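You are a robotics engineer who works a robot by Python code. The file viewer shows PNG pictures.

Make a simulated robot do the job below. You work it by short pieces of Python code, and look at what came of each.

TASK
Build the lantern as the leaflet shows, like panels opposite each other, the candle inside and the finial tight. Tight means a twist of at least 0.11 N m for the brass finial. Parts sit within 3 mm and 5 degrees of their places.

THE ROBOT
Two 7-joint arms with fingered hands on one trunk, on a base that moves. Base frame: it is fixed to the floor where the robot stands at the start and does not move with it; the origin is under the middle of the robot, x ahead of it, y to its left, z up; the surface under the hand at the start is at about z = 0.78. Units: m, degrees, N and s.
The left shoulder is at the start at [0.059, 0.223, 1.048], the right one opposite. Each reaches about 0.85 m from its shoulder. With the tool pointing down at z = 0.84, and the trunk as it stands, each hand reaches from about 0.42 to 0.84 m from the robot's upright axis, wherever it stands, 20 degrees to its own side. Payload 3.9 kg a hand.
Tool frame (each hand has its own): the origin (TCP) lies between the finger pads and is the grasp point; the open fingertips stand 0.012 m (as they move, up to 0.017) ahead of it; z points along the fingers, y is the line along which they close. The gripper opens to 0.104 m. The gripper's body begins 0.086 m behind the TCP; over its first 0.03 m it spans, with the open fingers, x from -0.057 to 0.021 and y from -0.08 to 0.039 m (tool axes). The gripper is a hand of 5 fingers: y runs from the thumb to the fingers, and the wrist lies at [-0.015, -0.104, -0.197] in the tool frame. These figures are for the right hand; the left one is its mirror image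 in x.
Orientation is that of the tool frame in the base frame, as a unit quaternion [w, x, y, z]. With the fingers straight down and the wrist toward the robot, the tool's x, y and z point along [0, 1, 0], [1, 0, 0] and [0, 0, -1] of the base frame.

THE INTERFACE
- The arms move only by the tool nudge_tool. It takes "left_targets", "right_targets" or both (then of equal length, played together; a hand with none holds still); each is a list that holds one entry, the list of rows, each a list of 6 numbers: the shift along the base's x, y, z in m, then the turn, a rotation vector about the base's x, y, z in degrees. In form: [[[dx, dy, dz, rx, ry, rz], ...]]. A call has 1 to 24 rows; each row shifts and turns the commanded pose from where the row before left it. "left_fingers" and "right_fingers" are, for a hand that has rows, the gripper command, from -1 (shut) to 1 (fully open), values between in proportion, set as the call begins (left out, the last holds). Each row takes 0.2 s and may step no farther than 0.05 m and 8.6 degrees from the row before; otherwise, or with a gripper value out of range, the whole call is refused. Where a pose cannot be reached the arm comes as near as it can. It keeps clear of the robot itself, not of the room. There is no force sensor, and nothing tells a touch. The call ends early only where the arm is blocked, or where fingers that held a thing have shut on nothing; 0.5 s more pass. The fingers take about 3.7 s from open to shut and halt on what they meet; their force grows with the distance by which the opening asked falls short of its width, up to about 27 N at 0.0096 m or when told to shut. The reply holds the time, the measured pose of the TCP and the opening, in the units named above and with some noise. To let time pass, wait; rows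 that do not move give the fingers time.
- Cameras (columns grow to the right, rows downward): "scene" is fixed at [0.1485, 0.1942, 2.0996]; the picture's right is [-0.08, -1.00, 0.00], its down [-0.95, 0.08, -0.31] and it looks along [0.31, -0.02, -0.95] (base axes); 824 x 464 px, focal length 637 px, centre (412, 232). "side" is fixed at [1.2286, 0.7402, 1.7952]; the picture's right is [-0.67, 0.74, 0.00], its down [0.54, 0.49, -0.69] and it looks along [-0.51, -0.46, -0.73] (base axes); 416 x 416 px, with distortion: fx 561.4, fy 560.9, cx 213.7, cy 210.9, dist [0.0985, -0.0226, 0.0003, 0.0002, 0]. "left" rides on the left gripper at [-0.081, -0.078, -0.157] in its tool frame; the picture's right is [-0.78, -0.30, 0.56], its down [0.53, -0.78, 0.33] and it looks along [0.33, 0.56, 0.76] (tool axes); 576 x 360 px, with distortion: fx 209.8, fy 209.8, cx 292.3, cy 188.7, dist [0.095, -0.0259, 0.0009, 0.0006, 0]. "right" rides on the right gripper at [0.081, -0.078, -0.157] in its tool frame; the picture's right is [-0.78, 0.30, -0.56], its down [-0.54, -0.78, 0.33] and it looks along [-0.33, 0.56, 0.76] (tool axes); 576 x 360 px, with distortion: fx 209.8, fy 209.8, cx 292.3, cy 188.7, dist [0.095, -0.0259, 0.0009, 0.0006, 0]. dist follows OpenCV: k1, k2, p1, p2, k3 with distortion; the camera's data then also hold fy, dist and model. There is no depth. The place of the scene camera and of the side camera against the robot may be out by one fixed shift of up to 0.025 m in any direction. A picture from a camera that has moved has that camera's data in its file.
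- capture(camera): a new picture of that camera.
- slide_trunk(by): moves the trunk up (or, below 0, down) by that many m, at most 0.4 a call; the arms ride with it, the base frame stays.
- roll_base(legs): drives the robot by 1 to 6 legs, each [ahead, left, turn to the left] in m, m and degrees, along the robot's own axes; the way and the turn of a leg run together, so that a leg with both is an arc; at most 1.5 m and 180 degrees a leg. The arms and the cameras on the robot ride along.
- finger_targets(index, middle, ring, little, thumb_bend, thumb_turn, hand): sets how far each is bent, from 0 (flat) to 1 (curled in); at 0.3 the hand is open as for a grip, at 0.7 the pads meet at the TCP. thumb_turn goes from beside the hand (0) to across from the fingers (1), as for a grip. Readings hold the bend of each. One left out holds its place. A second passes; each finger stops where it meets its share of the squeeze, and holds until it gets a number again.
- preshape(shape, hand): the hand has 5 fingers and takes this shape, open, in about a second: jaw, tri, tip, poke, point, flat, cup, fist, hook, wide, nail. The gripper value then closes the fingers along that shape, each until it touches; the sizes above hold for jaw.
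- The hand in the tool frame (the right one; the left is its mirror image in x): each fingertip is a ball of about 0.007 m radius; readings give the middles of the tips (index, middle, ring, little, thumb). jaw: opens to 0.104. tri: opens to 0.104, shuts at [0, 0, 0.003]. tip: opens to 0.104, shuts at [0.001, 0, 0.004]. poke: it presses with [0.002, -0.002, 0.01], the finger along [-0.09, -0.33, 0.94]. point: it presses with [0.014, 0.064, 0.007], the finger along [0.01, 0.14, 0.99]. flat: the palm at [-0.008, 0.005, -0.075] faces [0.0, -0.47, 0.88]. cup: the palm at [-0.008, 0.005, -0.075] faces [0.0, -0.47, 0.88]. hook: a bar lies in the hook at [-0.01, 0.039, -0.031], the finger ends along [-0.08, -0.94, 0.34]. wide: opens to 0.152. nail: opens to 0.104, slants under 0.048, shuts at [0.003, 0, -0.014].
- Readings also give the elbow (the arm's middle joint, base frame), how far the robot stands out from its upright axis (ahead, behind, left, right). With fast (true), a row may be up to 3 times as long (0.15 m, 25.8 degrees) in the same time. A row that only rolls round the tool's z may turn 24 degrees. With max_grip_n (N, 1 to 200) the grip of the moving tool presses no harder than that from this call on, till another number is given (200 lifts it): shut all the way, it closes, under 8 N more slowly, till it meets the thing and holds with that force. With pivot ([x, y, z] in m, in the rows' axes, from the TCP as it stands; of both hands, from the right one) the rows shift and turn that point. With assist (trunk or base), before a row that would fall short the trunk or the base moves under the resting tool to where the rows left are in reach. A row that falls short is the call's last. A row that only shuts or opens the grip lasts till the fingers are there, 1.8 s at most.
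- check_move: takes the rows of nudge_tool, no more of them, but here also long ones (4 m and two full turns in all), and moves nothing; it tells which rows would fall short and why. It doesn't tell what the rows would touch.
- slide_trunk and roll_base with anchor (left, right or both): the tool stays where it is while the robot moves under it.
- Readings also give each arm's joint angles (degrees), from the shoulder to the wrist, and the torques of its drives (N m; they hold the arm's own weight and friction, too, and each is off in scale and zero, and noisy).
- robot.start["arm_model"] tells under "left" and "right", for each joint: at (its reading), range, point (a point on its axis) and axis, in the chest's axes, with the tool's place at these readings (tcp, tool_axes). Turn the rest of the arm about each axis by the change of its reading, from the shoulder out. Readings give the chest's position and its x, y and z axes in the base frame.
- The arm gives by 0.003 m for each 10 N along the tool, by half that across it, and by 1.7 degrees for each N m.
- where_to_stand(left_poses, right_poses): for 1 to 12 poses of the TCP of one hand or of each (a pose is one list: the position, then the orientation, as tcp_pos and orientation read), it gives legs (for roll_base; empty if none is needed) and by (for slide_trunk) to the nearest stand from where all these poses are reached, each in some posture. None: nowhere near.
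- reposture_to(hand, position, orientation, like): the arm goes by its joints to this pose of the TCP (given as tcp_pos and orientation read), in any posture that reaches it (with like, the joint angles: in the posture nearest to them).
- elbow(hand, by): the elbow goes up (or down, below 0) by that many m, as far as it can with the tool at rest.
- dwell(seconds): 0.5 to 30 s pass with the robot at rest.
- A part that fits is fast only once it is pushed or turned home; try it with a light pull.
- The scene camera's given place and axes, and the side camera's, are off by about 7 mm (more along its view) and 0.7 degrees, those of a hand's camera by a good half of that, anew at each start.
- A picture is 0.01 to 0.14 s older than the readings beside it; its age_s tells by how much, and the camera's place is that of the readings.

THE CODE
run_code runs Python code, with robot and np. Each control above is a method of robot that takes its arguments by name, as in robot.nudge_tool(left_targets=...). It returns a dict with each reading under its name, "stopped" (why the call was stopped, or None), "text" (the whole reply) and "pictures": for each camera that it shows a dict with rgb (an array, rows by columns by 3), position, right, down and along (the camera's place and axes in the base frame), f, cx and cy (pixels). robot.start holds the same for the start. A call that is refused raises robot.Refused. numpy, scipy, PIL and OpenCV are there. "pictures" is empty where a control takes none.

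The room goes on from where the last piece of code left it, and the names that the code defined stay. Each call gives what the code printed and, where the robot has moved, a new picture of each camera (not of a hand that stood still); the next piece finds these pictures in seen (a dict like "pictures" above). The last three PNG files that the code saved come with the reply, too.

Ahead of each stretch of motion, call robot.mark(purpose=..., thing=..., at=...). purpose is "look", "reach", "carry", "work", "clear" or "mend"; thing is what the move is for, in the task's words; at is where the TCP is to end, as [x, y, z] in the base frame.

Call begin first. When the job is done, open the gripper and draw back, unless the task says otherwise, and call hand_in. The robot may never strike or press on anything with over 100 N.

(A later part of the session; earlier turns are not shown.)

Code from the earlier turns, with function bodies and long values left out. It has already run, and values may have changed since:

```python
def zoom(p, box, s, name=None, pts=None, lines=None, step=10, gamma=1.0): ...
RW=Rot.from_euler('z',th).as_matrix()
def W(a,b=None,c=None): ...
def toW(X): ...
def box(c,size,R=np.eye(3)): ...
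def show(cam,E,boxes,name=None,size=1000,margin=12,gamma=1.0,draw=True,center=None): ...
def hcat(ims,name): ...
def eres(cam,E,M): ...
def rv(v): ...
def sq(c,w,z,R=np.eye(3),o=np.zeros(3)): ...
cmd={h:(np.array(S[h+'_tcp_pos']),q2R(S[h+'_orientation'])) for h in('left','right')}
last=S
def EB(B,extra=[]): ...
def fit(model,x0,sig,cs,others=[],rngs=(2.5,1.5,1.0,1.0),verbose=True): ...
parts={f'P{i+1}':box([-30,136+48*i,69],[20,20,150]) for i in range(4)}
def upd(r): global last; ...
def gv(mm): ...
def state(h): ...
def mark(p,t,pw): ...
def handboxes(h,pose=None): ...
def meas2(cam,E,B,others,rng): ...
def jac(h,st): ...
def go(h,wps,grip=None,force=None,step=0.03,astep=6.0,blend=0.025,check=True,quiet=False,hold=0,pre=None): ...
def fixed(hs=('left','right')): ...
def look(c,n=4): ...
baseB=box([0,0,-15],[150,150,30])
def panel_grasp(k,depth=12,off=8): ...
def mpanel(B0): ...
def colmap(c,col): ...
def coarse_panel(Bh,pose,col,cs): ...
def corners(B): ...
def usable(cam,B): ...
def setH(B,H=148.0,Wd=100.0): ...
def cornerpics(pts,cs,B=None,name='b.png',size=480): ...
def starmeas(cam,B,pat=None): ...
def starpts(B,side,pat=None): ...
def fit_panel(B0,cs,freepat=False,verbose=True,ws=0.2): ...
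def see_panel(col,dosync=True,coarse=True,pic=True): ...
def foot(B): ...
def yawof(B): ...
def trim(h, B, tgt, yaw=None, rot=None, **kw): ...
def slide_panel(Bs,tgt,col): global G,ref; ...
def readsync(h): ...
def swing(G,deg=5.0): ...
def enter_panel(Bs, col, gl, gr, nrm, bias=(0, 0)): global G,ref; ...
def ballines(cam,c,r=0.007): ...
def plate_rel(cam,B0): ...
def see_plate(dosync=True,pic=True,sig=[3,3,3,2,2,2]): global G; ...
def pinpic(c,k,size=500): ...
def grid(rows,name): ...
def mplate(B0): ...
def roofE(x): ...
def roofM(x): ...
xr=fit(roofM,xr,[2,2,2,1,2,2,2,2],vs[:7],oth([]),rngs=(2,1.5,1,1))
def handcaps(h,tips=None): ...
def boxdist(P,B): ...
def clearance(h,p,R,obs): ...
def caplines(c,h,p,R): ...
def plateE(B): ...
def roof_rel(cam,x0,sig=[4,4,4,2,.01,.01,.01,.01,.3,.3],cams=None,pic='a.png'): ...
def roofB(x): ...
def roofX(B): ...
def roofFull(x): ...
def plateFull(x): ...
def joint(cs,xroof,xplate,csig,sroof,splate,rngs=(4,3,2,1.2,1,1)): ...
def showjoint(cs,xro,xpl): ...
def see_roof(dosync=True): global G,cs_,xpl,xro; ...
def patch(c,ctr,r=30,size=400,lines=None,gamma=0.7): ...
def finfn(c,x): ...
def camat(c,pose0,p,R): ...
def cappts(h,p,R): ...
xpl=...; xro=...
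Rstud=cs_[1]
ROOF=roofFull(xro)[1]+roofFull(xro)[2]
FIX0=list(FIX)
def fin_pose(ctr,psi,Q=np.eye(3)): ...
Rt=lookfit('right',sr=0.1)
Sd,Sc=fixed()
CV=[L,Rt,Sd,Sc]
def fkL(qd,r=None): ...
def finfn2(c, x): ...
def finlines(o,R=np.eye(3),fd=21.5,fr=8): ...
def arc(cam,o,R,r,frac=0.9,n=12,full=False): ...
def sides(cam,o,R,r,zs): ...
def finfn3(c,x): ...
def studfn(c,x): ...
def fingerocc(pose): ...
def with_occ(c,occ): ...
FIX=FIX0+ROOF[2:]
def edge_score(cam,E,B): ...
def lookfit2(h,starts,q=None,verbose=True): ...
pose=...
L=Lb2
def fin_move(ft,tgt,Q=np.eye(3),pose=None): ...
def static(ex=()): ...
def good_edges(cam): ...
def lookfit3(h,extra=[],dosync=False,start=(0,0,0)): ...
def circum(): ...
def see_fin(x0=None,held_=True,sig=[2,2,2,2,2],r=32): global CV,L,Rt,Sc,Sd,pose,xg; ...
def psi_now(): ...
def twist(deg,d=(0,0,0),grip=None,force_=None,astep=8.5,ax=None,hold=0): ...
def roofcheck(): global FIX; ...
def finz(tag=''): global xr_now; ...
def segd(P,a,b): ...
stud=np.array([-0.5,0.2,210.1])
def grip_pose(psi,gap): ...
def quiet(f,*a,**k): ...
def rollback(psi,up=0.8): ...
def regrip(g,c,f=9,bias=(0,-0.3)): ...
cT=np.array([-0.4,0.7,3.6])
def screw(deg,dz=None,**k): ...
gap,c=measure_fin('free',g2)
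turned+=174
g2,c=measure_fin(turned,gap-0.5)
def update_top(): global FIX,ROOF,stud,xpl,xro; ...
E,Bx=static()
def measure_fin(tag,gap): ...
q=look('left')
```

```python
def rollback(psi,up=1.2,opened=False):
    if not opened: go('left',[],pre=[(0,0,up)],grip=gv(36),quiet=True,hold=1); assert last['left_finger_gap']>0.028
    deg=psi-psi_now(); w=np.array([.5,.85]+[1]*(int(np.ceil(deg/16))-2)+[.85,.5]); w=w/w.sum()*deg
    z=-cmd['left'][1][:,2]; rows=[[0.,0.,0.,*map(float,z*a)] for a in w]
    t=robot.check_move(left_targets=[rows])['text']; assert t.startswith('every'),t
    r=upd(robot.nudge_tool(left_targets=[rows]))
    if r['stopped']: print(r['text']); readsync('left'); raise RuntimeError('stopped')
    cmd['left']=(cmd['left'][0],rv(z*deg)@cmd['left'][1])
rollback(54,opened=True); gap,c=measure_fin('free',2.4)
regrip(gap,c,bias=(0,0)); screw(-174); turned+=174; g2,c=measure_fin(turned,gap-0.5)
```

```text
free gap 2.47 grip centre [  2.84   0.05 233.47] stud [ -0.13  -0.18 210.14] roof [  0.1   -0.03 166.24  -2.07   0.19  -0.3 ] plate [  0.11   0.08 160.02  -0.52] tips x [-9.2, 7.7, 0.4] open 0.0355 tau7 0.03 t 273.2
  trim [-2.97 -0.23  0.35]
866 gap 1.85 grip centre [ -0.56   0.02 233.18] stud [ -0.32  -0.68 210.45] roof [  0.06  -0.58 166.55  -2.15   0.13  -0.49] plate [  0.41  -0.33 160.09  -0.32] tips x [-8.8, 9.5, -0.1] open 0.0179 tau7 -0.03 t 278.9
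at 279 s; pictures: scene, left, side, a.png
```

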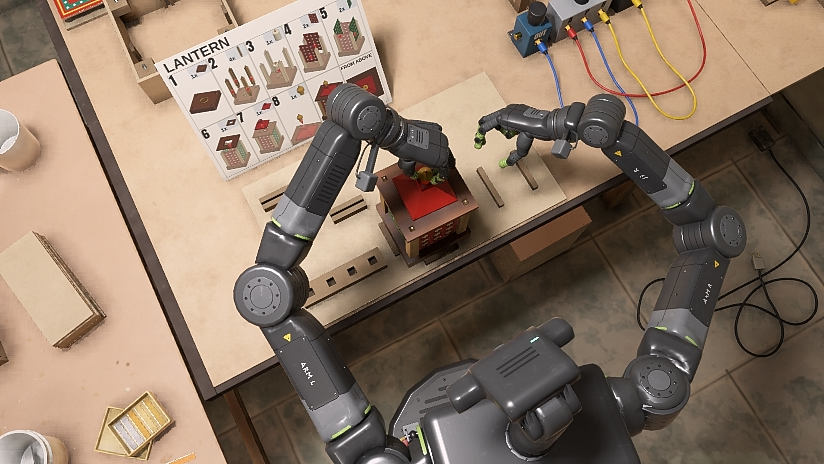

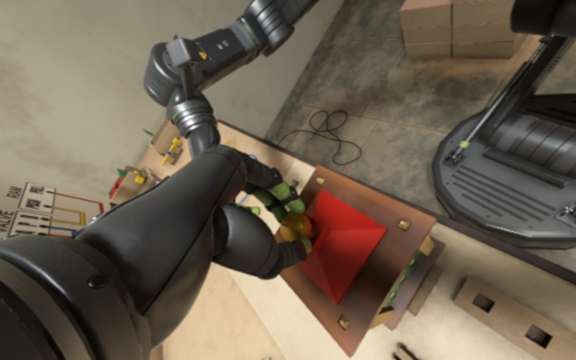

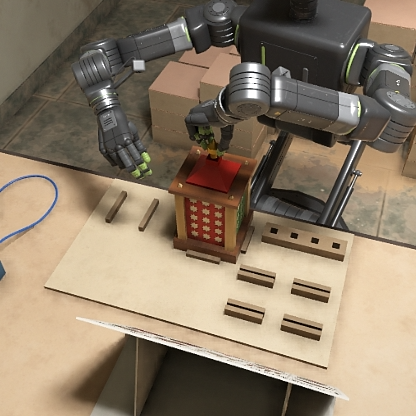

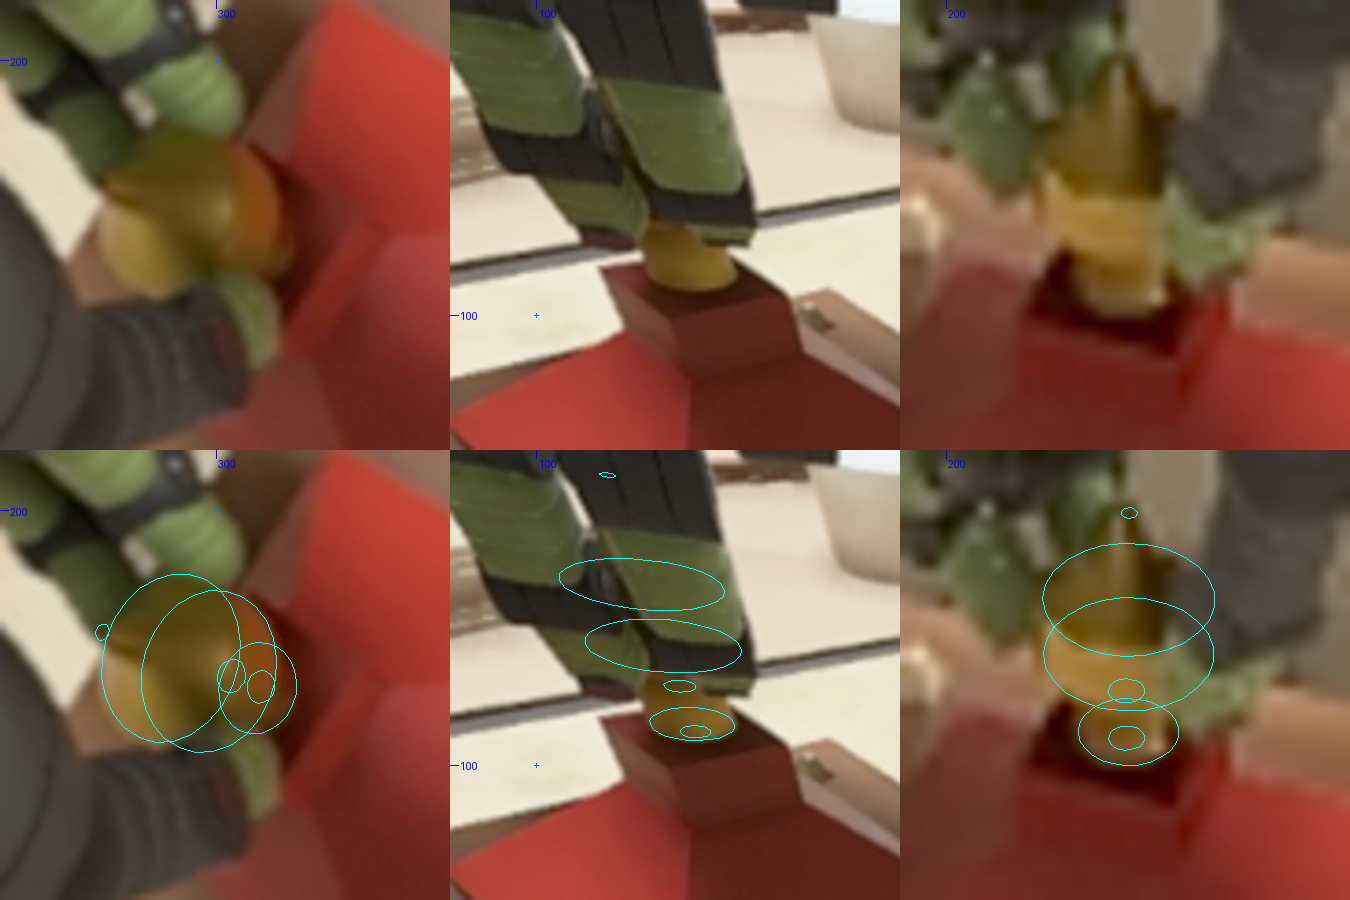

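```python
def regrip(g,c,f=9,tgt=(-0.25,-0.1),dz=21.0,hold=1):
    d=np.array([tgt[0],tgt[1],210.1+g+dz])-c; print('  trim',d.round(2)); assert np.abs(d).max()<4
    go('left',[],pre=[tuple(d)],grip=-1,force=f,hold=hold,quiet=True); assert 0.016<last['left_finger_gap']<0.027
rollback(54,up=0.6); gap,c=measure_fin('free',g2)
regrip(gap,c); screw(-174); turned+=174; g2,c=measure_fin(turned,gap-0.5)
```

```text
free gap 2.09 grip centre [  2.07   0.08 233.01] stud [ -0.18  -0.25 210.14] roof [  0.11  -0.08 166.24  -1.96   0.21  -0.38] plate [  0.03  -0.04 160.08  -0.52] tips x [-9.2, 6.9, 0.3] open 0.0354 tau7 -0.02 t 283.5
  trim [-2.32 -0.18  0.18]
1040 gap 1.46 grip centre [ -0.4    0.01 232.08] stud [ -0.19  -0.37 210.2 ] roof [  0.12  -0.12 166.3   -2.13   0.32  -0.41] plate [  0.47   0.07 159.86  -0.29] tips x [-9.1, 9.2, 1.2] open 0.0184 tau7 -0.08 t 289.3
at 289 s; pictures: scene, side, a.png
```

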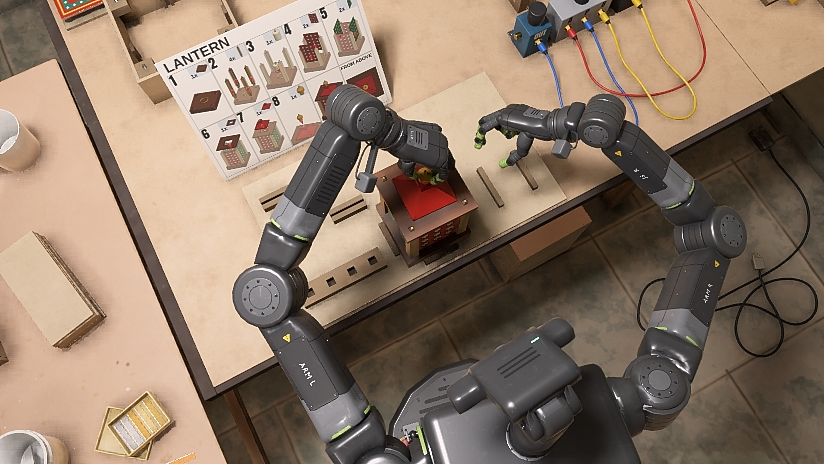

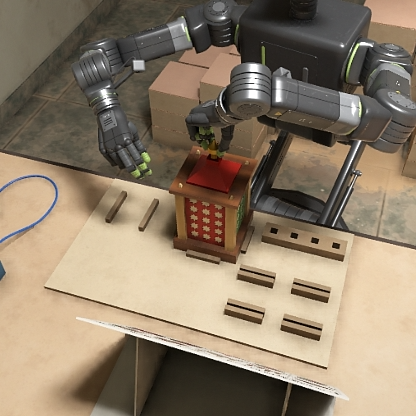

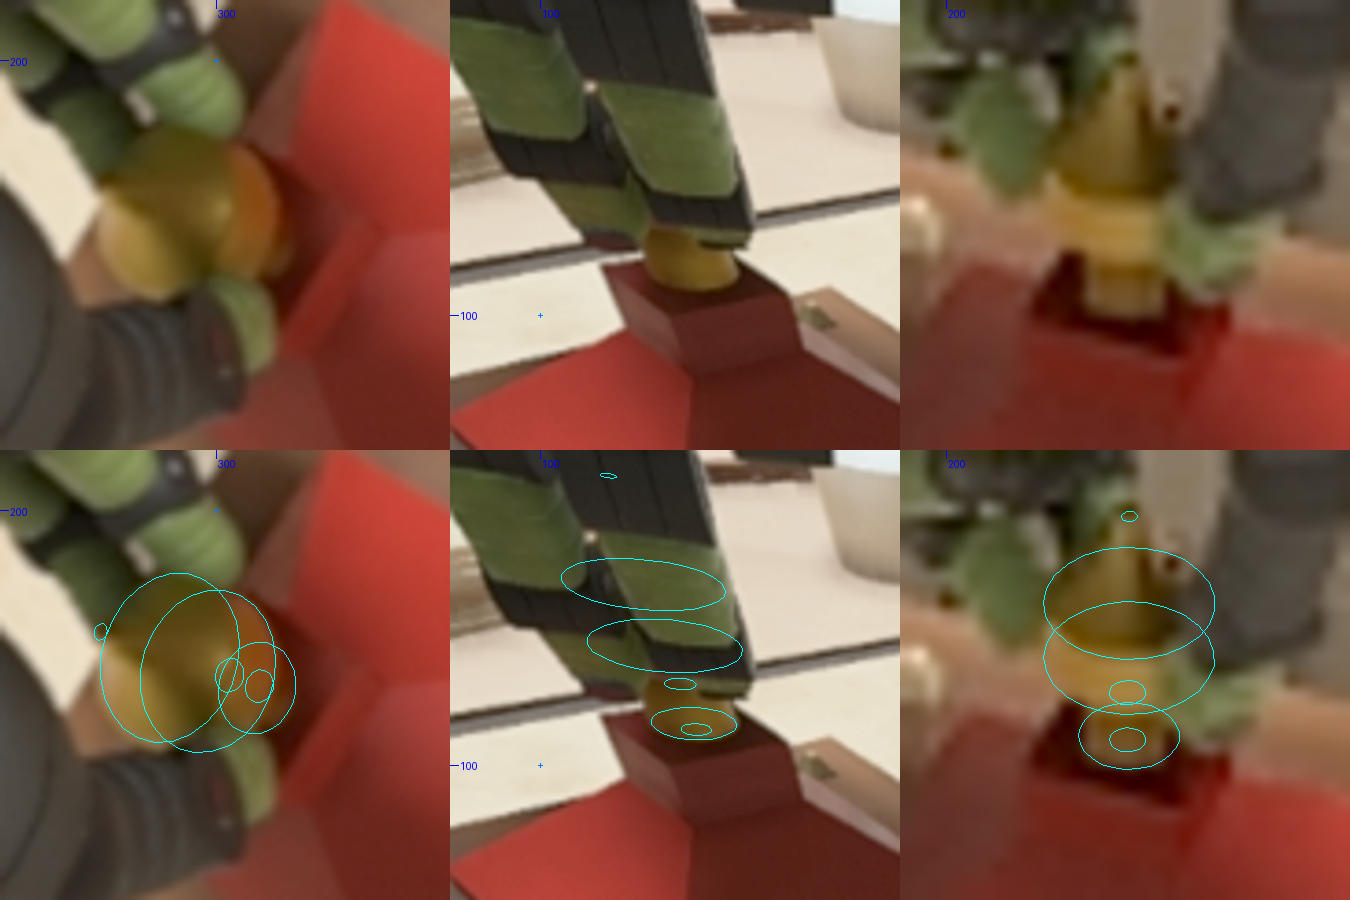

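```python
def loaded():
    T=last['left_fingertips']; sk=((T[0][0]+T[1][0])/2-T[4][0])*1000
    return abs(sk)>2.0 or xpl[3]<-0.9 or xro[3]<-2.6
rollback(54,up=0.6); gap,c=measure_fin('free',g2)
regrip(gap,c)
for k in range(2):
    screw(-87); turned+=87; g2,c=measure_fin(turned,gap-0.25*(k+1))
    if loaded(): print('LOAD'); break
```

```text
free gap 1.52 grip centre [  1.22   1.41 230.87] stud [ -0.22  -0.38 210.23] roof [  0.02  -0.19 166.33  -1.96   0.24  -0.31] plate [ -0.02   0.   160.04  -0.51] tips x [-9.0, 9.0, 0.0] open 0.034 tau7 0.02 t 294.5
  trim [-1.47 -1.51  1.76]
1127 gap 1.41 grip centre [  0.9   -1.11 232.33] stud [ -0.23  -0.39 210.29] roof [ -0.07  -0.29 166.39  -1.93   0.12  -0.22] plate [ -0.01  -0.04 160.11  -0.4 ] tips x [-9.3, 8.8, 0.5] open 0.0177 tau7 -0.03 t 298.2
1214 gap 0.93 grip centre [ -0.63  -0.68 232.21] stud [ -0.3   -0.56 210.4 ] roof [ -0.13  -0.34 166.5   -1.99   0.29  -0.23] plate [  0.17  -0.13 160.06  -0.19] tips x [-9.5, 9.5, 0.5] open 0.0176 tau7 0.02 t 301.0
at 301 s; pictures: scene, side, a.png
```

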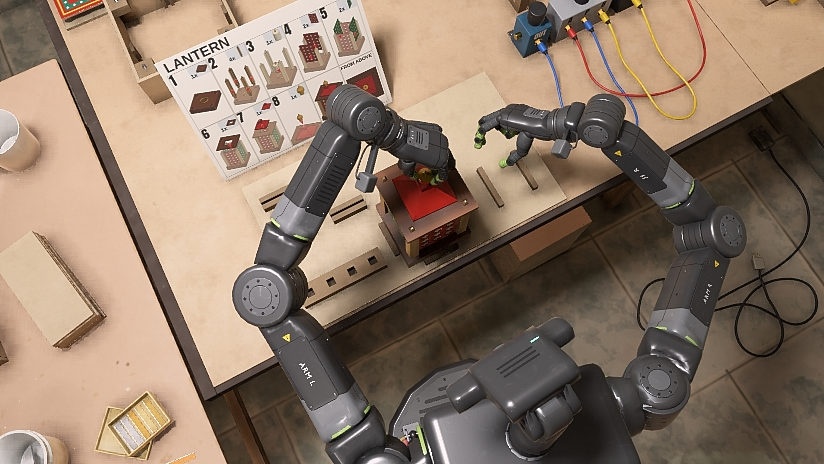

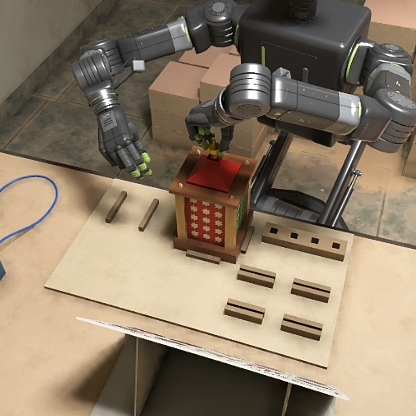

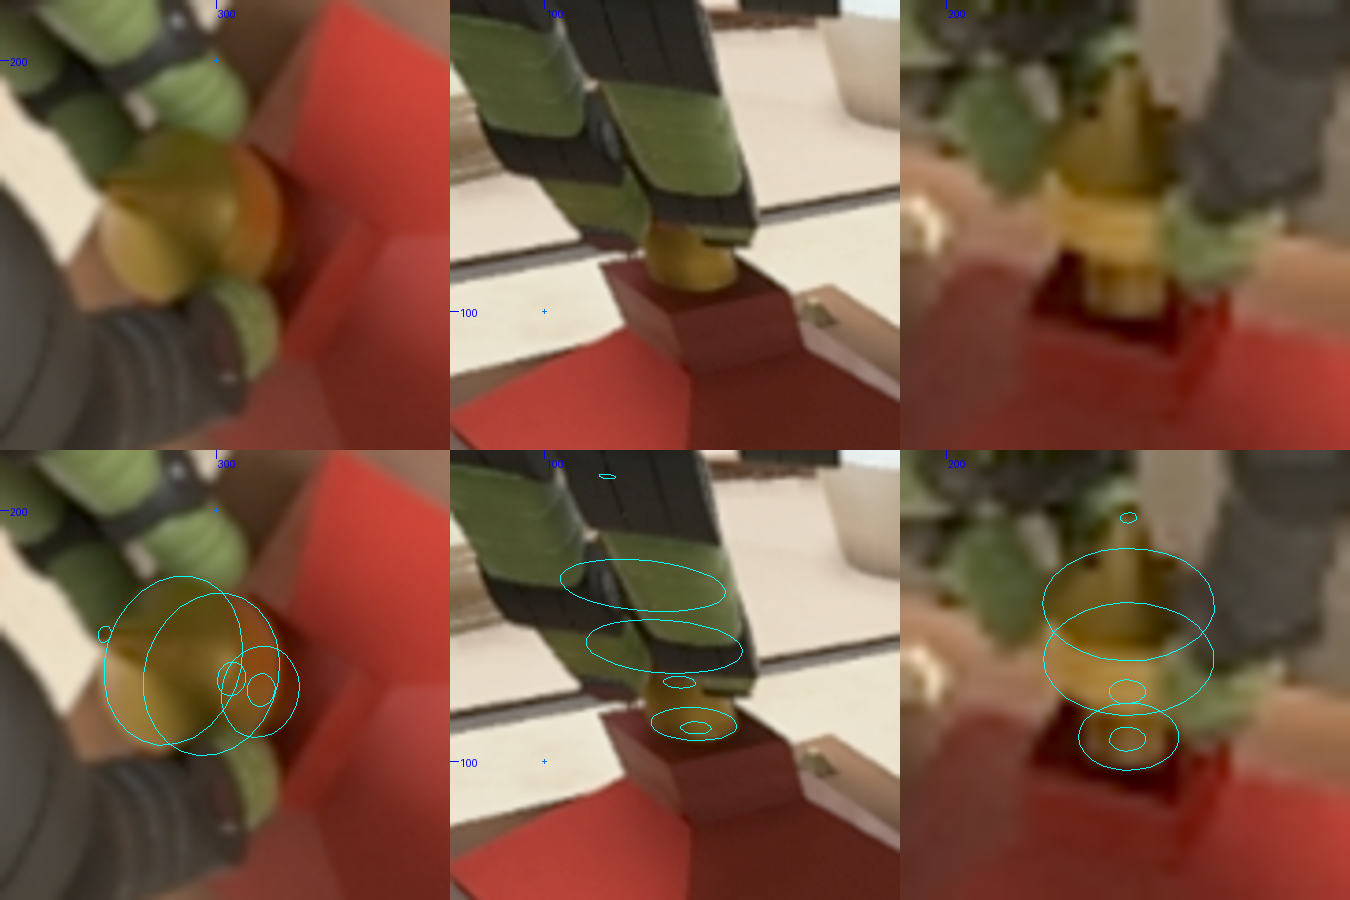

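```python
rollback(54,up=0.9); gap,c=measure_fin('free',g2)
regrip(gap,c,dz=20.7)
for k in range(2):
    screw(-87,dz=-0.8); turned+=87; g2,c=measure_fin(turned,gap-0.25*(k+1))
    if loaded(): print('LOAD'); break
```

```text
free gap 1.05 grip centre [  2.34  -0.24 231.49] stud [ -0.39  -0.26 210.23] roof [ -0.18  -0.1  166.33  -1.87   0.21  -0.28] plate [ -0.24  -0.14 160.22  -0.31] tips x [-8.9, 8.6, -1.0] open 0.0348 tau7 -0.02 t 305.8
  trim [-2.59  0.14  0.37]
1301 gap 0.95 grip centre [ -0.38  -0.14 232.21] stud [ -0.43  -0.25 210.29] roof [ -0.23  -0.18 166.39  -1.99   0.1   -0.26] plate [ -0.17  -0.01 160.18  -0.4 ] tips x [-9.6, 8.4, 0.1] open 0.0183 tau7 0.01 t 309.5
1388 gap 0.41 grip centre [  0.12  -0.15 231.77] stud [ -0.52  -0.88 210.8 ] roof [ -0.54  -0.75 166.9   -2.01   0.17   0.02] plate [ -0.18  -0.51 160.46  -0.13] tips x [-9.6, 8.4, 0.1] open 0.0183 tau7 -0.04 t 312.1
at 312 s; pictures: scene, side, a.png
```

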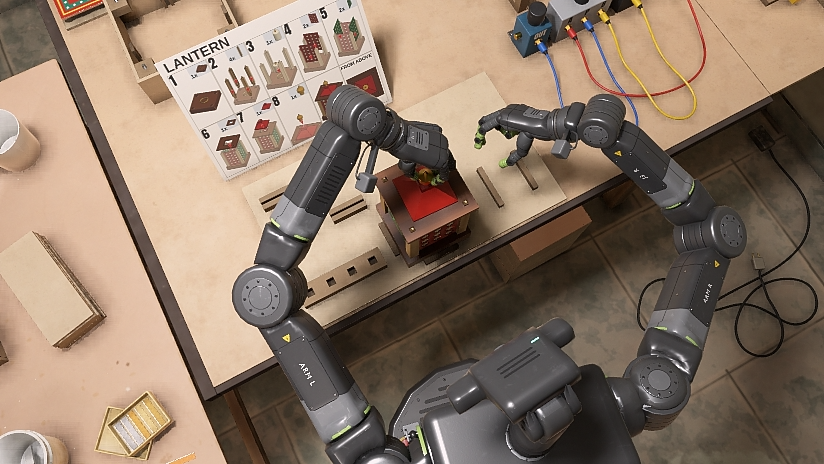

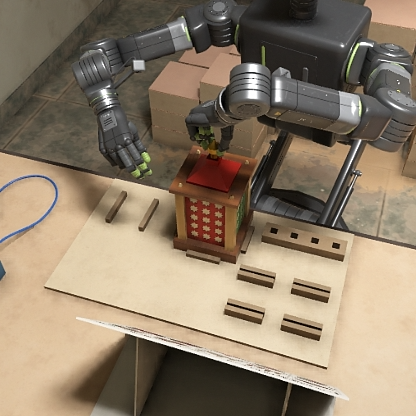

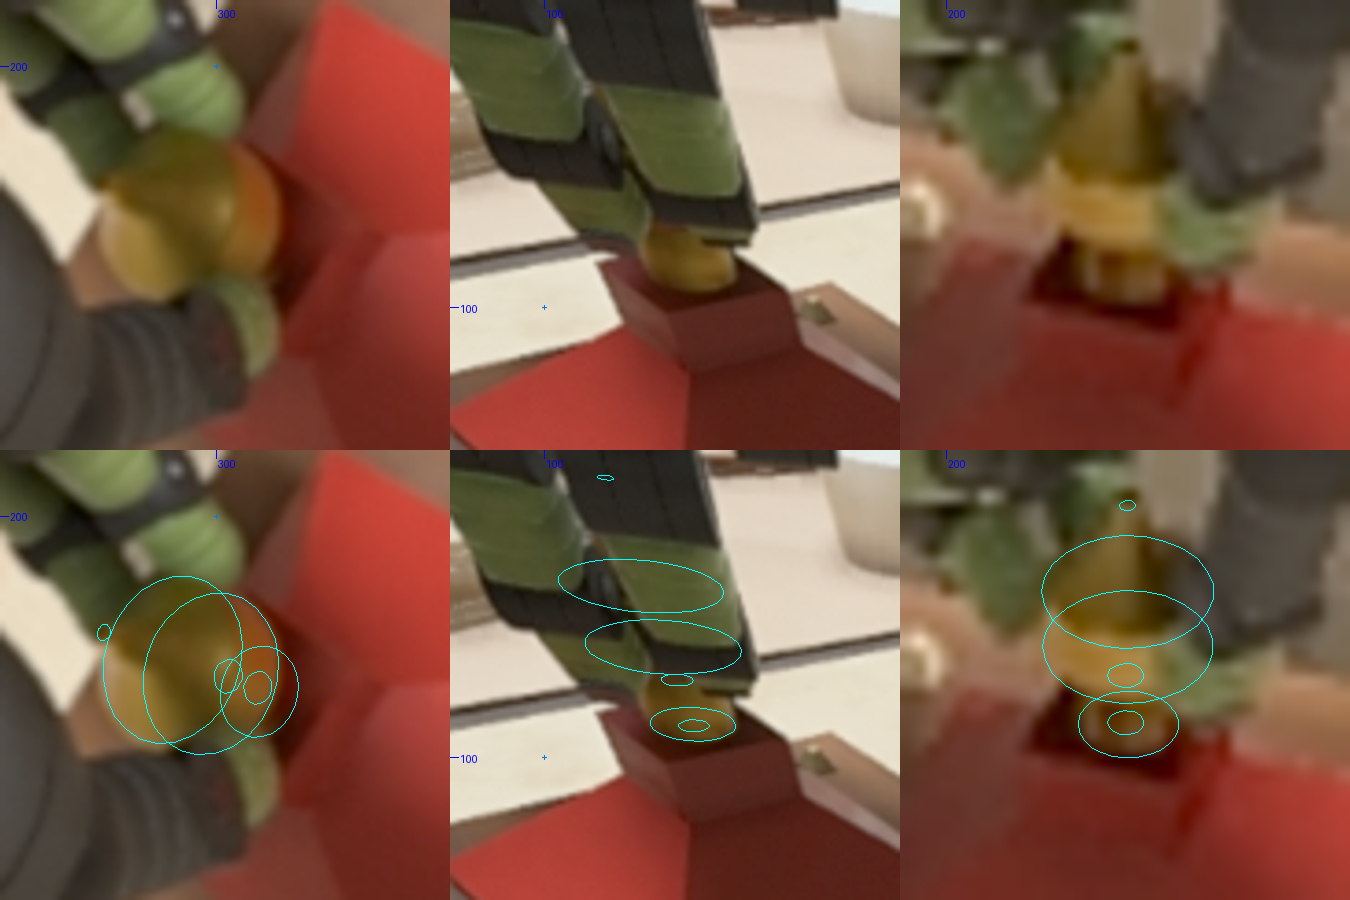

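```python
def roofcheck():
    global FIX
    FIX=FIX0; fb=[box(stud+[0,0,24],[30,30,48])]
    cs2=[dict(c,occ=c['occ']+fb) for c in CV]
    a0,b0=xro.copy(),xpl.copy(); a0[2]=166.15; a0[8:10]=(0.18,-0.3); b0[2]=159.9; b0[6:8]=(0,-0.25)
    try: a,b,c=joint(cs2[1:],a0,b0,[(1.5,.1),(.3,.02),(.3,.02)],[3,3,.5,3,.01,.01,.01,.01,1,1,.01],[3,3,.08,2,.01,.01,.1,.1],rngs=(3,2,1.2,1))
    finally: FIX=FIX0+ROOF[2:]
    return a,b,c
rollback(54,up=0.9); gap,c=measure_fin('free',g2)
regrip(gap,c,f=10,dz=20.6)
Lseq=[]
for k in range(4):
    screw(-43,dz=-0.4); turned+=43; g2,c=measure_fin(turned,gap-0.12*(k+1)); Lseq.append((turned,L,dict(last)))
    if loaded(): print('LOAD'); break
```

```text
free gap 0.6 grip centre [  1.8    1.28 231.05] stud [ -0.62  -0.33 210.36] roof [ -0.36  -0.17 166.46  -1.89   0.22  -0.34] plate [ -0.41  -0.25 160.34  -0.37] tips x [-8.8, 9.3, 0.9] open 0.0374 tau7 -0.02 t 317.1
  trim [-2.05 -1.38  0.25]
1431 gap 0.67 grip centre [ -0.22  -0.1  230.86] stud [ -0.6   -0.18 210.3 ] roof [ -0.36  -0.13 166.4   -2.     0.07  -0.32] plate [ -0.33  -0.14 160.27  -0.42] tips x [-8.9, 10.0, -1.1] open 0.021 tau7 0.04 t 319.9
1474 gap 0.44 grip centre [  0.8    4.27 230.67] stud [ -0.03  -1.21 210.04] roof [ -0.42  -1.39 166.14  -2.04  -0.24   0.52] plate [ -0.47  -1.36 159.91  -0.41] tips x [-8.6, 9.2, 3.5] open 0.0201 tau7 0.08 t 321.7
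LOAD
at 322 s; pictures: scene, left, side, a.png
```

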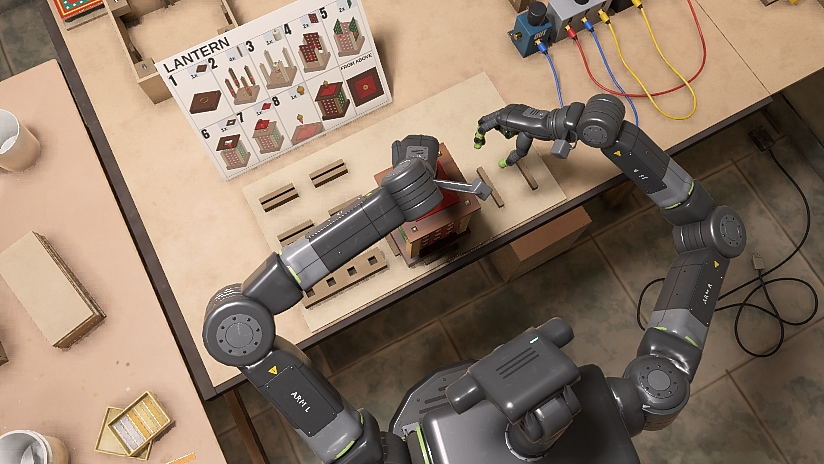

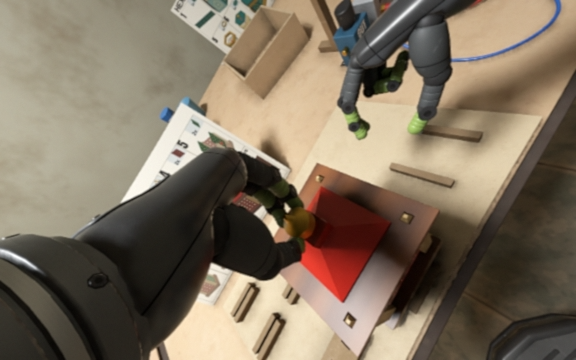

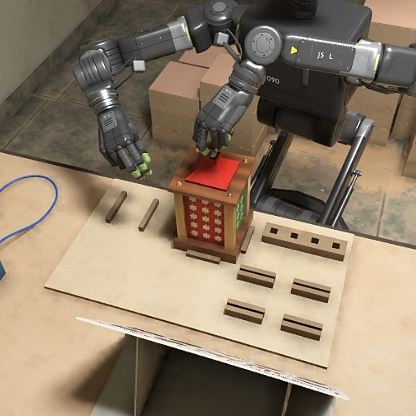

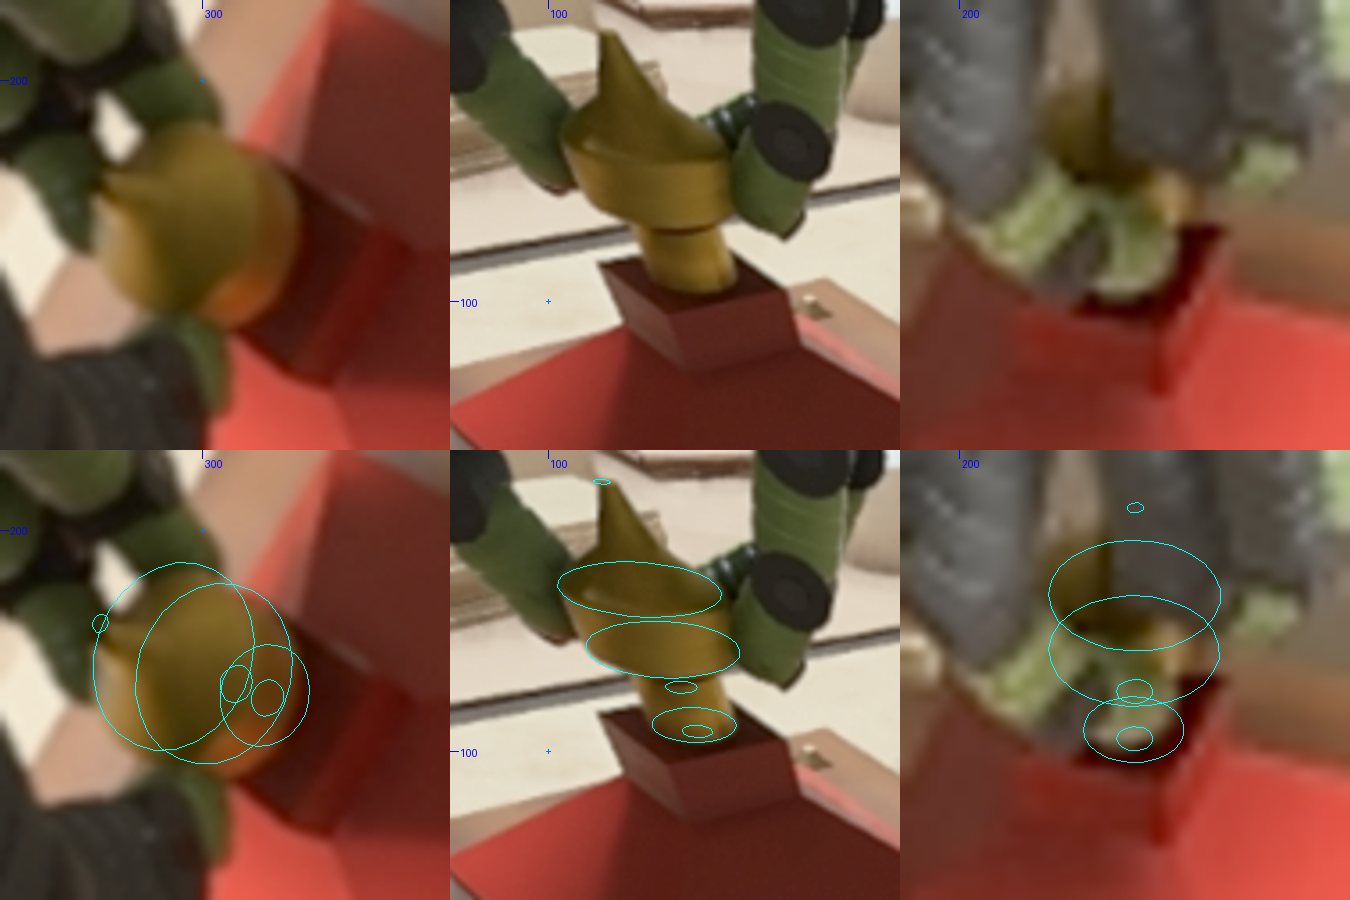

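```python
print(last['text'])
CVload=list(CV)
def topfit(cs,starts,pic=True):
    # plate and roof from the given cameras, without trusting their old places
    best=None
    for d in starts:
        def m(x):
            a=np.array([x[0],x[1],x[2],x[3],*xr[4:8],x[4],x[5],5.53]); b=np.array([x[6],x[7],x[8],x[9],149.88,9.21,x[10],x[11]])
            Er,Br,occ=roofFull(a); Ep,Bp_=plateFull(b); return Ep+Er,Bp_+Br
        x0=np.array([d[0],d[1],166.15,-2+d[2],0.18,-0.3,d[0],d[1],159.9,-0.4+d[2],0,-0.25])
        occ=roofFull(np.array([*x0[:4],*xr[4:8],0,0,5.53]))[2]+[box([d[0],d[1],235],[30,30,48])]
        x=fit(m,x0,[3,3,1,2,1.5,1.5,3,3,.5,2,.5,.5],cs,occ,rngs=(2.5,2,1.2,1),verbose=False)
        E,B=m(x); s=sum(float(np.sum(np.exp(-0.5*(eres(c,np.array(E),meas2(c,E,B,occ,1.0))/0.3)**2))) for c in cs)
        if best is None or s>best[0]: best=(s,x,E,B,occ)
    s,x,E,B,occ=best; print('score',round(s),'roof',x[:6].round(2),'plate',x[6:].round(2))
    if pic:
        Es,Bst=EB([baseB]+[parts[k] for k in('FL','FR','NL','NR')])
        hcat([show(c,E+Es,B+Bst+occ+FIX0,size=700,margin=6,gamma=0.7) for c in cs],'a.png')
    return x
q=look('right'); q['occ']=handboxes('left')
def reg_right(q,ref_=None):
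    # register on the far background and board by picture alignment with the reference view
    import cv2
    ref_=ref_ or Rstud
    g0=cv2.cvtColor(ref_['rgb'].astype(np.uint8),cv2.COLOR_RGB2GRAY); g1=cv2.cvtColor(q['rgb'].astype(np.uint8),cv2.COLOR_RGB2GRAY)
    mask=np.zeros_like(g0); mask[225:350,95:345]=255; mask[10:160,235:380]=255; mask[q['mask']>0]=0; mask[150:285,110:250]=0
    p0=cv2.goodFeaturesToTrack(g0,120,0.02,5,mask=mask); p1,st,er=cv2.calcOpticalFlowPyrLK(g0,g1,p0,None,winSize=(13,13),maxLevel=1)
    d=(p1-p0)[st[:,0]>0,0]; pp=p0[st[:,0]>0,0]; print('picture shift: leaflet',np.median(d[pp[:,1]<170],0).round(2),'board',np.median(d[pp[:,1]>200],0).round(2))
    c={k:v for k,v in ref_.items() if k not in('F','M','E')}; c['rgb']=q['rgb']; c['occ']=q['occ']; c['mask']=q['mask']; m_=np.median(d[pp[:,1]>200],0)
    c['position']=np.array(c['position'])-(np.array(c['right'])*m_[0]+np.array(c['down'])*m_[1])*0.34/210
    return c
Rq=reg_right(q)
xt=topfit([Rq,Sd,Sc],[(a,b,y) for a in(-2,0,2) for b in(0,-2.5,-5,-7.5) for y in (0,-2)])
```

```text
time_s: 321.7
left_tcp_pos: [0.5803, 0.1347, 1.0519]
left_orientation: [-0.001, 0.756, 0.655, -0.001]
left_finger_gap: 0.0201
left_shape: tri
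left_bend: [0.61, 0.68, 1.0, 1.0, 0.62, 1.0]
left_fingertips: [[-0.0086, 0.0191, 0.0029], [0.0092, 0.0124, 0.0023], [0.0255, -0.004, -0.066], [0.0368, -0.0062, -0.0711], [0.0035, -0.015, 0.0026]]
left_joint angles: [135.2, 26.6, -97.6, 98.6, 92.6, -71.1, 55.1]
left_joint torques: [12.39, -0.77, 5.73, -2.29, -0.07, 0.82, 0.08]
left_elbow: [0.308, 0.4168, 1.218]
right_tcp_pos: [0.6557, -0.0009, 0.9689]
right_orientation: [-0.19, 0.36, 0.898, 0.169]
right_finger_gap: 0.0417
right_shape: tri
right_bend: [0.54, 0.54, 0.95, 0.96, 0.54, 1.0]
right_fingertips: [[0.0084, 0.0279, 0.0047], [-0.0081, 0.0282, 0.0045], [-0.025, -0.007, -0.055], [-0.037, -0.008, -0.0614], [-0.0004, -0.0294, 0.003]]
right_joint angles: [81.9, 46.8, -50.8, 95.1, -84.9, 65.2, -163.1]
right_joint torques: [16.87, 1.69, 5.84, 1.03, 0.39, -0.9, -0.06]
right_elbow: [0.4547, -0.3721, 0.9894]
left joints allow a turn about the tool's z of: [120.0, -110.0]
trunk travel left (down, up): [-0.172, 0.22]
robot x, y, heading: [0.0812, 0.0132, 11.7]
stands out: [0.627, 0.424, 0.417, 0.532]
chest position: [0.1017, 0.0126, 1.0545]
chest axes: [[0.964, 0.2017, -0.1731], [-0.2048, 0.9788, 0.0002], [0.1695, 0.0353, 0.9849]]
picture shift: leaflet [ 0.55 -0.68] board [ 0.18 -0.58]
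score 263 roof [ -3.98  -4.93 166.61  -2.29   0.33  -0.48] plate [ -3.57  -4.29 160.11  -0.55   0.3   -0.51]
at 322 s; pictures: a.png
```

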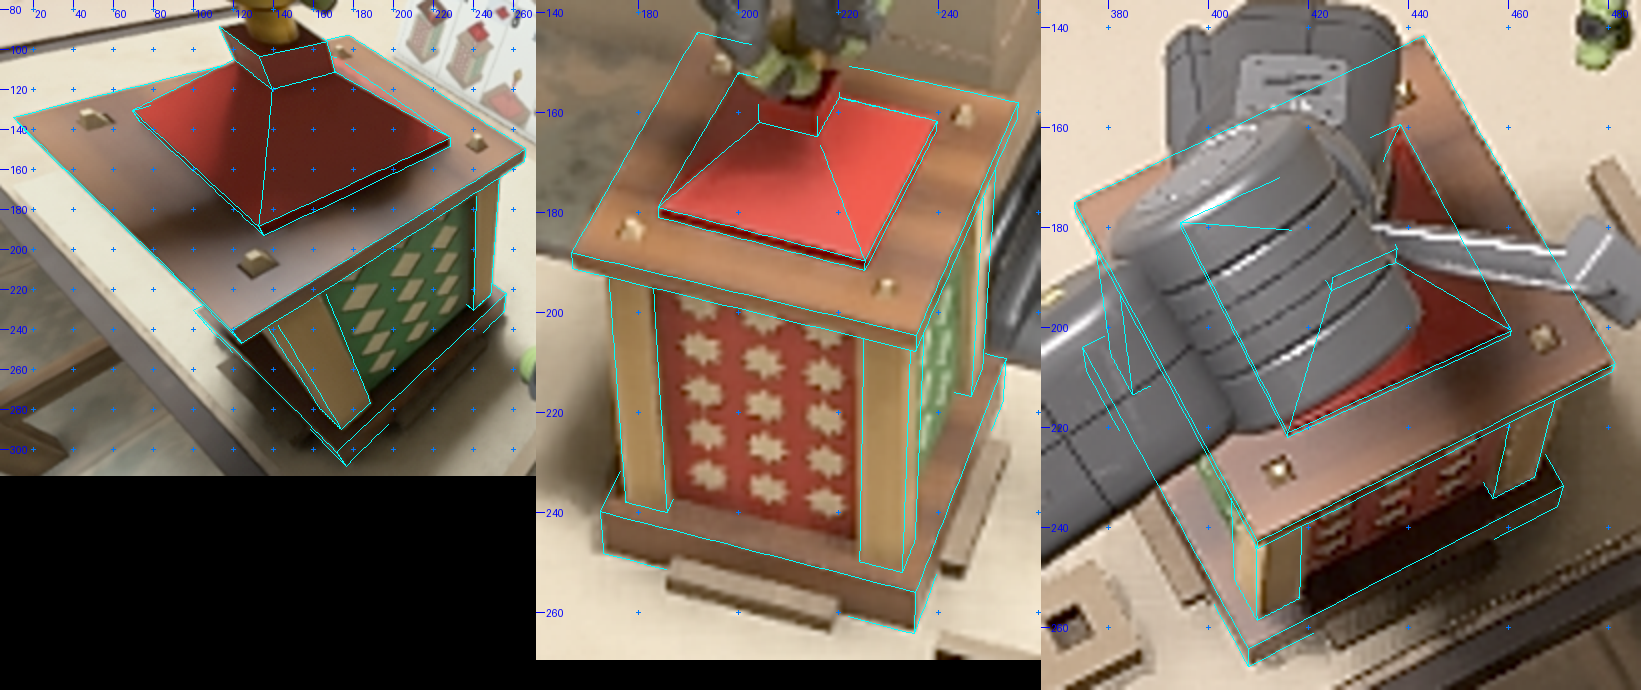

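```python
r=robot.check_move(left_targets=[[[0,0,0.001,0,0,0]]]); print([k for k in r])
def taus(n=6):
    T=[]
    for i in range(n): r=upd(robot.dwell(seconds=0.5)); T.append(r['left_joint torques'])
    return np.array(T)
T_load=np.vstack([last['left_joint torques'],taus(5)]); st_load=dict(last)
print(T_load, T_load.mean(0), T_load.std(0,ddof=1)); print(last['left_fingertips'],circum())
```

```text
['stopped', 'text', 'every row is in reach', 'left fingertips at the last pose, as now bent (base frame)', 'pictures']
[[12.39 -0.77  5.73 -2.29 -0.07  0.82  0.08]
 [12.39 -0.85  5.72 -2.55  0.05  0.69  0.03]
 [12.62 -1.15  5.72 -2.62  0.14  0.69  0.04]
 [12.71 -1.43  5.61 -2.42  0.05  0.72  0.07]
 [12.32 -0.88  5.54 -2.45  0.05  0.72  0.06]
 [12.49 -1.11  5.55 -2.65  0.    0.68  0.09]] [12.4867 -1.0317  5.645  -2.4967  0.0367  0.72    0.0617] [0.1511 0.2463 0.0892 0.1359 0.0692 0.0518 0.0232]
[[-0.0086, 0.0191, 0.0029], [0.0096, 0.0122, 0.0032], [0.0255, -0.004, -0.066], [0.0368, -0.0062, -0.0711], [0.0021, -0.015, 0.0018]] [-4.8459  1.5492  2.6333]
at 324 s; pictures: scene, side
```

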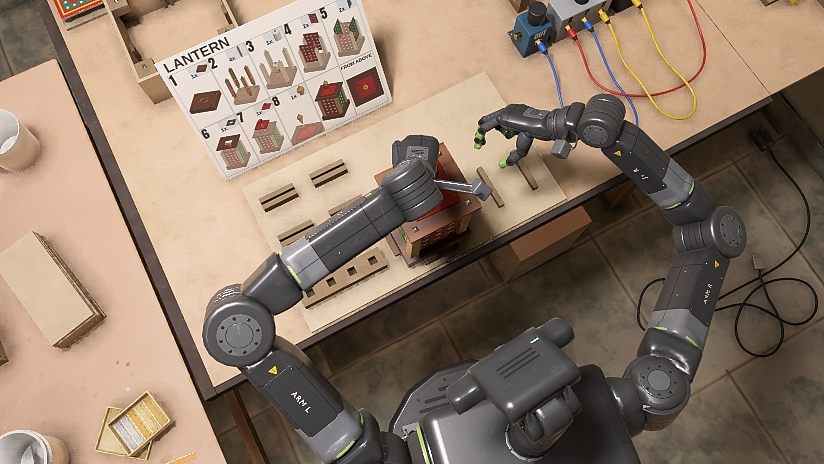

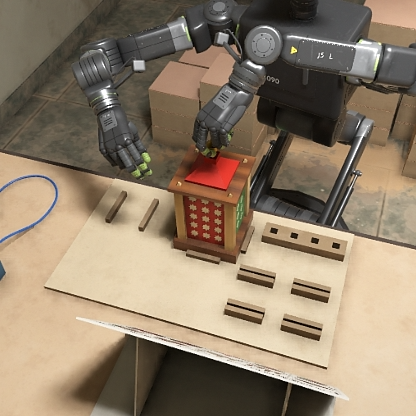

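```python
mark('work','finial',toW(cmd['left'][0]))
go('left',[],grip=gv(36),hold=1,quiet=True)
T_free=np.vstack([last['left_joint torques'],taus(4)]); st_free=dict(last)
print(T_free, T_free.mean(0)); print(last['left_fingertips'])
def wrench(dt,st,fric=(.35,.45,.2,.3,.05,.05,.02),pt=None):
    # wrench that the hand applies, at the finial's axis, in W axes
    J=jac('left',st); off=np.zeros(3) if pt is None else W(pt)-cmd['left'][0]
    Jv=J[:,:3]+np.cross(J[:,3:],off); A_=np.c_[Jv@RW,J[:,3:]@RW]; w=1/np.array(fric)
    P=np.diag(1/np.array([8,8,8,.08,.08,.5]))
    M=np.vstack([A_*w[:,None],P]); x=np.linalg.lstsq(M,np.r_[dt*w,np.zeros(6)],rcond=None)[0]; sd=np.sqrt(np.diag(np.linalg.inv(M.T@M)))
    print('dtau',dt.round(2),'\n  F',x[:3].round(1),'M',x[3:].round(3),'sd',sd.round(2),'resid',(dt-A_@x).round(2)); return x,A_
x,A_=wrench(T_load.mean(0)-T_free.mean(0),st_free,pt=np.array([-4.3,-5.1,231.])); print(A_.round(3))
q=look('right'); q['occ']=handboxes('left'); Rq=reg_right(q); Sd,Sc=fixed()
xt=topfit([Rq,Sd,Sc],[(a,b,0) for a in(-4,-2,0) for b in(0,-2,-4)])
```

```text
[[13.46  0.41  5.65 -3.63 -0.53  0.42  0.02]
 [13.37  0.24  5.73 -3.53 -0.52  0.44  0.03]
 [13.38 -0.04  5.67 -3.6  -0.49  0.44  0.01]
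 [13.56 -0.09  5.8  -3.46 -0.51  0.41  0.  ]
 [13.5  -0.15  5.68 -3.55 -0.51  0.41  0.02]] [13.454  0.074  5.706 -3.554 -0.512  0.424  0.016]
[[-0.0087, 0.025, 0.004], [0.0089, 0.0258, 0.0037], [0.0247, -0.0073, -0.0554], [0.0359, -0.0076, -0.062], [0.0002, -0.0262, 0.0037]]
dtau [-0.97 -1.11 -0.06  1.06  0.55  0.3   0.05] 
  F [-1.7 -1.9 -2.1] M [-0.009  0.002 -0.037] sd [0.4  0.45 0.49 0.08 0.07 0.05] resid [-0.02  0.18 -0.    0.07 -0.    0.    0.  ]
[[ 0.001 -0.001  0.452 -0.217 -0.976 -0.002]
 [ 0.243  0.323  0.119 -0.564  0.124  0.817]
 [-0.153 -0.207  0.351 -0.81  -0.277 -0.517]
 [-0.312 -0.013 -0.199  0.537  0.004 -0.843]
 [-0.209 -0.028 -0.067 -0.112  0.991 -0.067]
 [-0.009 -0.214  0.072 -0.86  -0.131 -0.493]
 [-0.008 -0.043  0.012 -0.507  0.322  0.799]]
picture shift: leaflet [ 0.42 -0.55] board [ 0.03 -0.76]
score 246 roof [ -1.56  -0.71 165.9   -1.75   0.75  -0.42] plate [ -0.89  -0.68 159.01  -0.26  -0.36  -0.39]
at 328 s; pictures: scene, left, side, a.png
```

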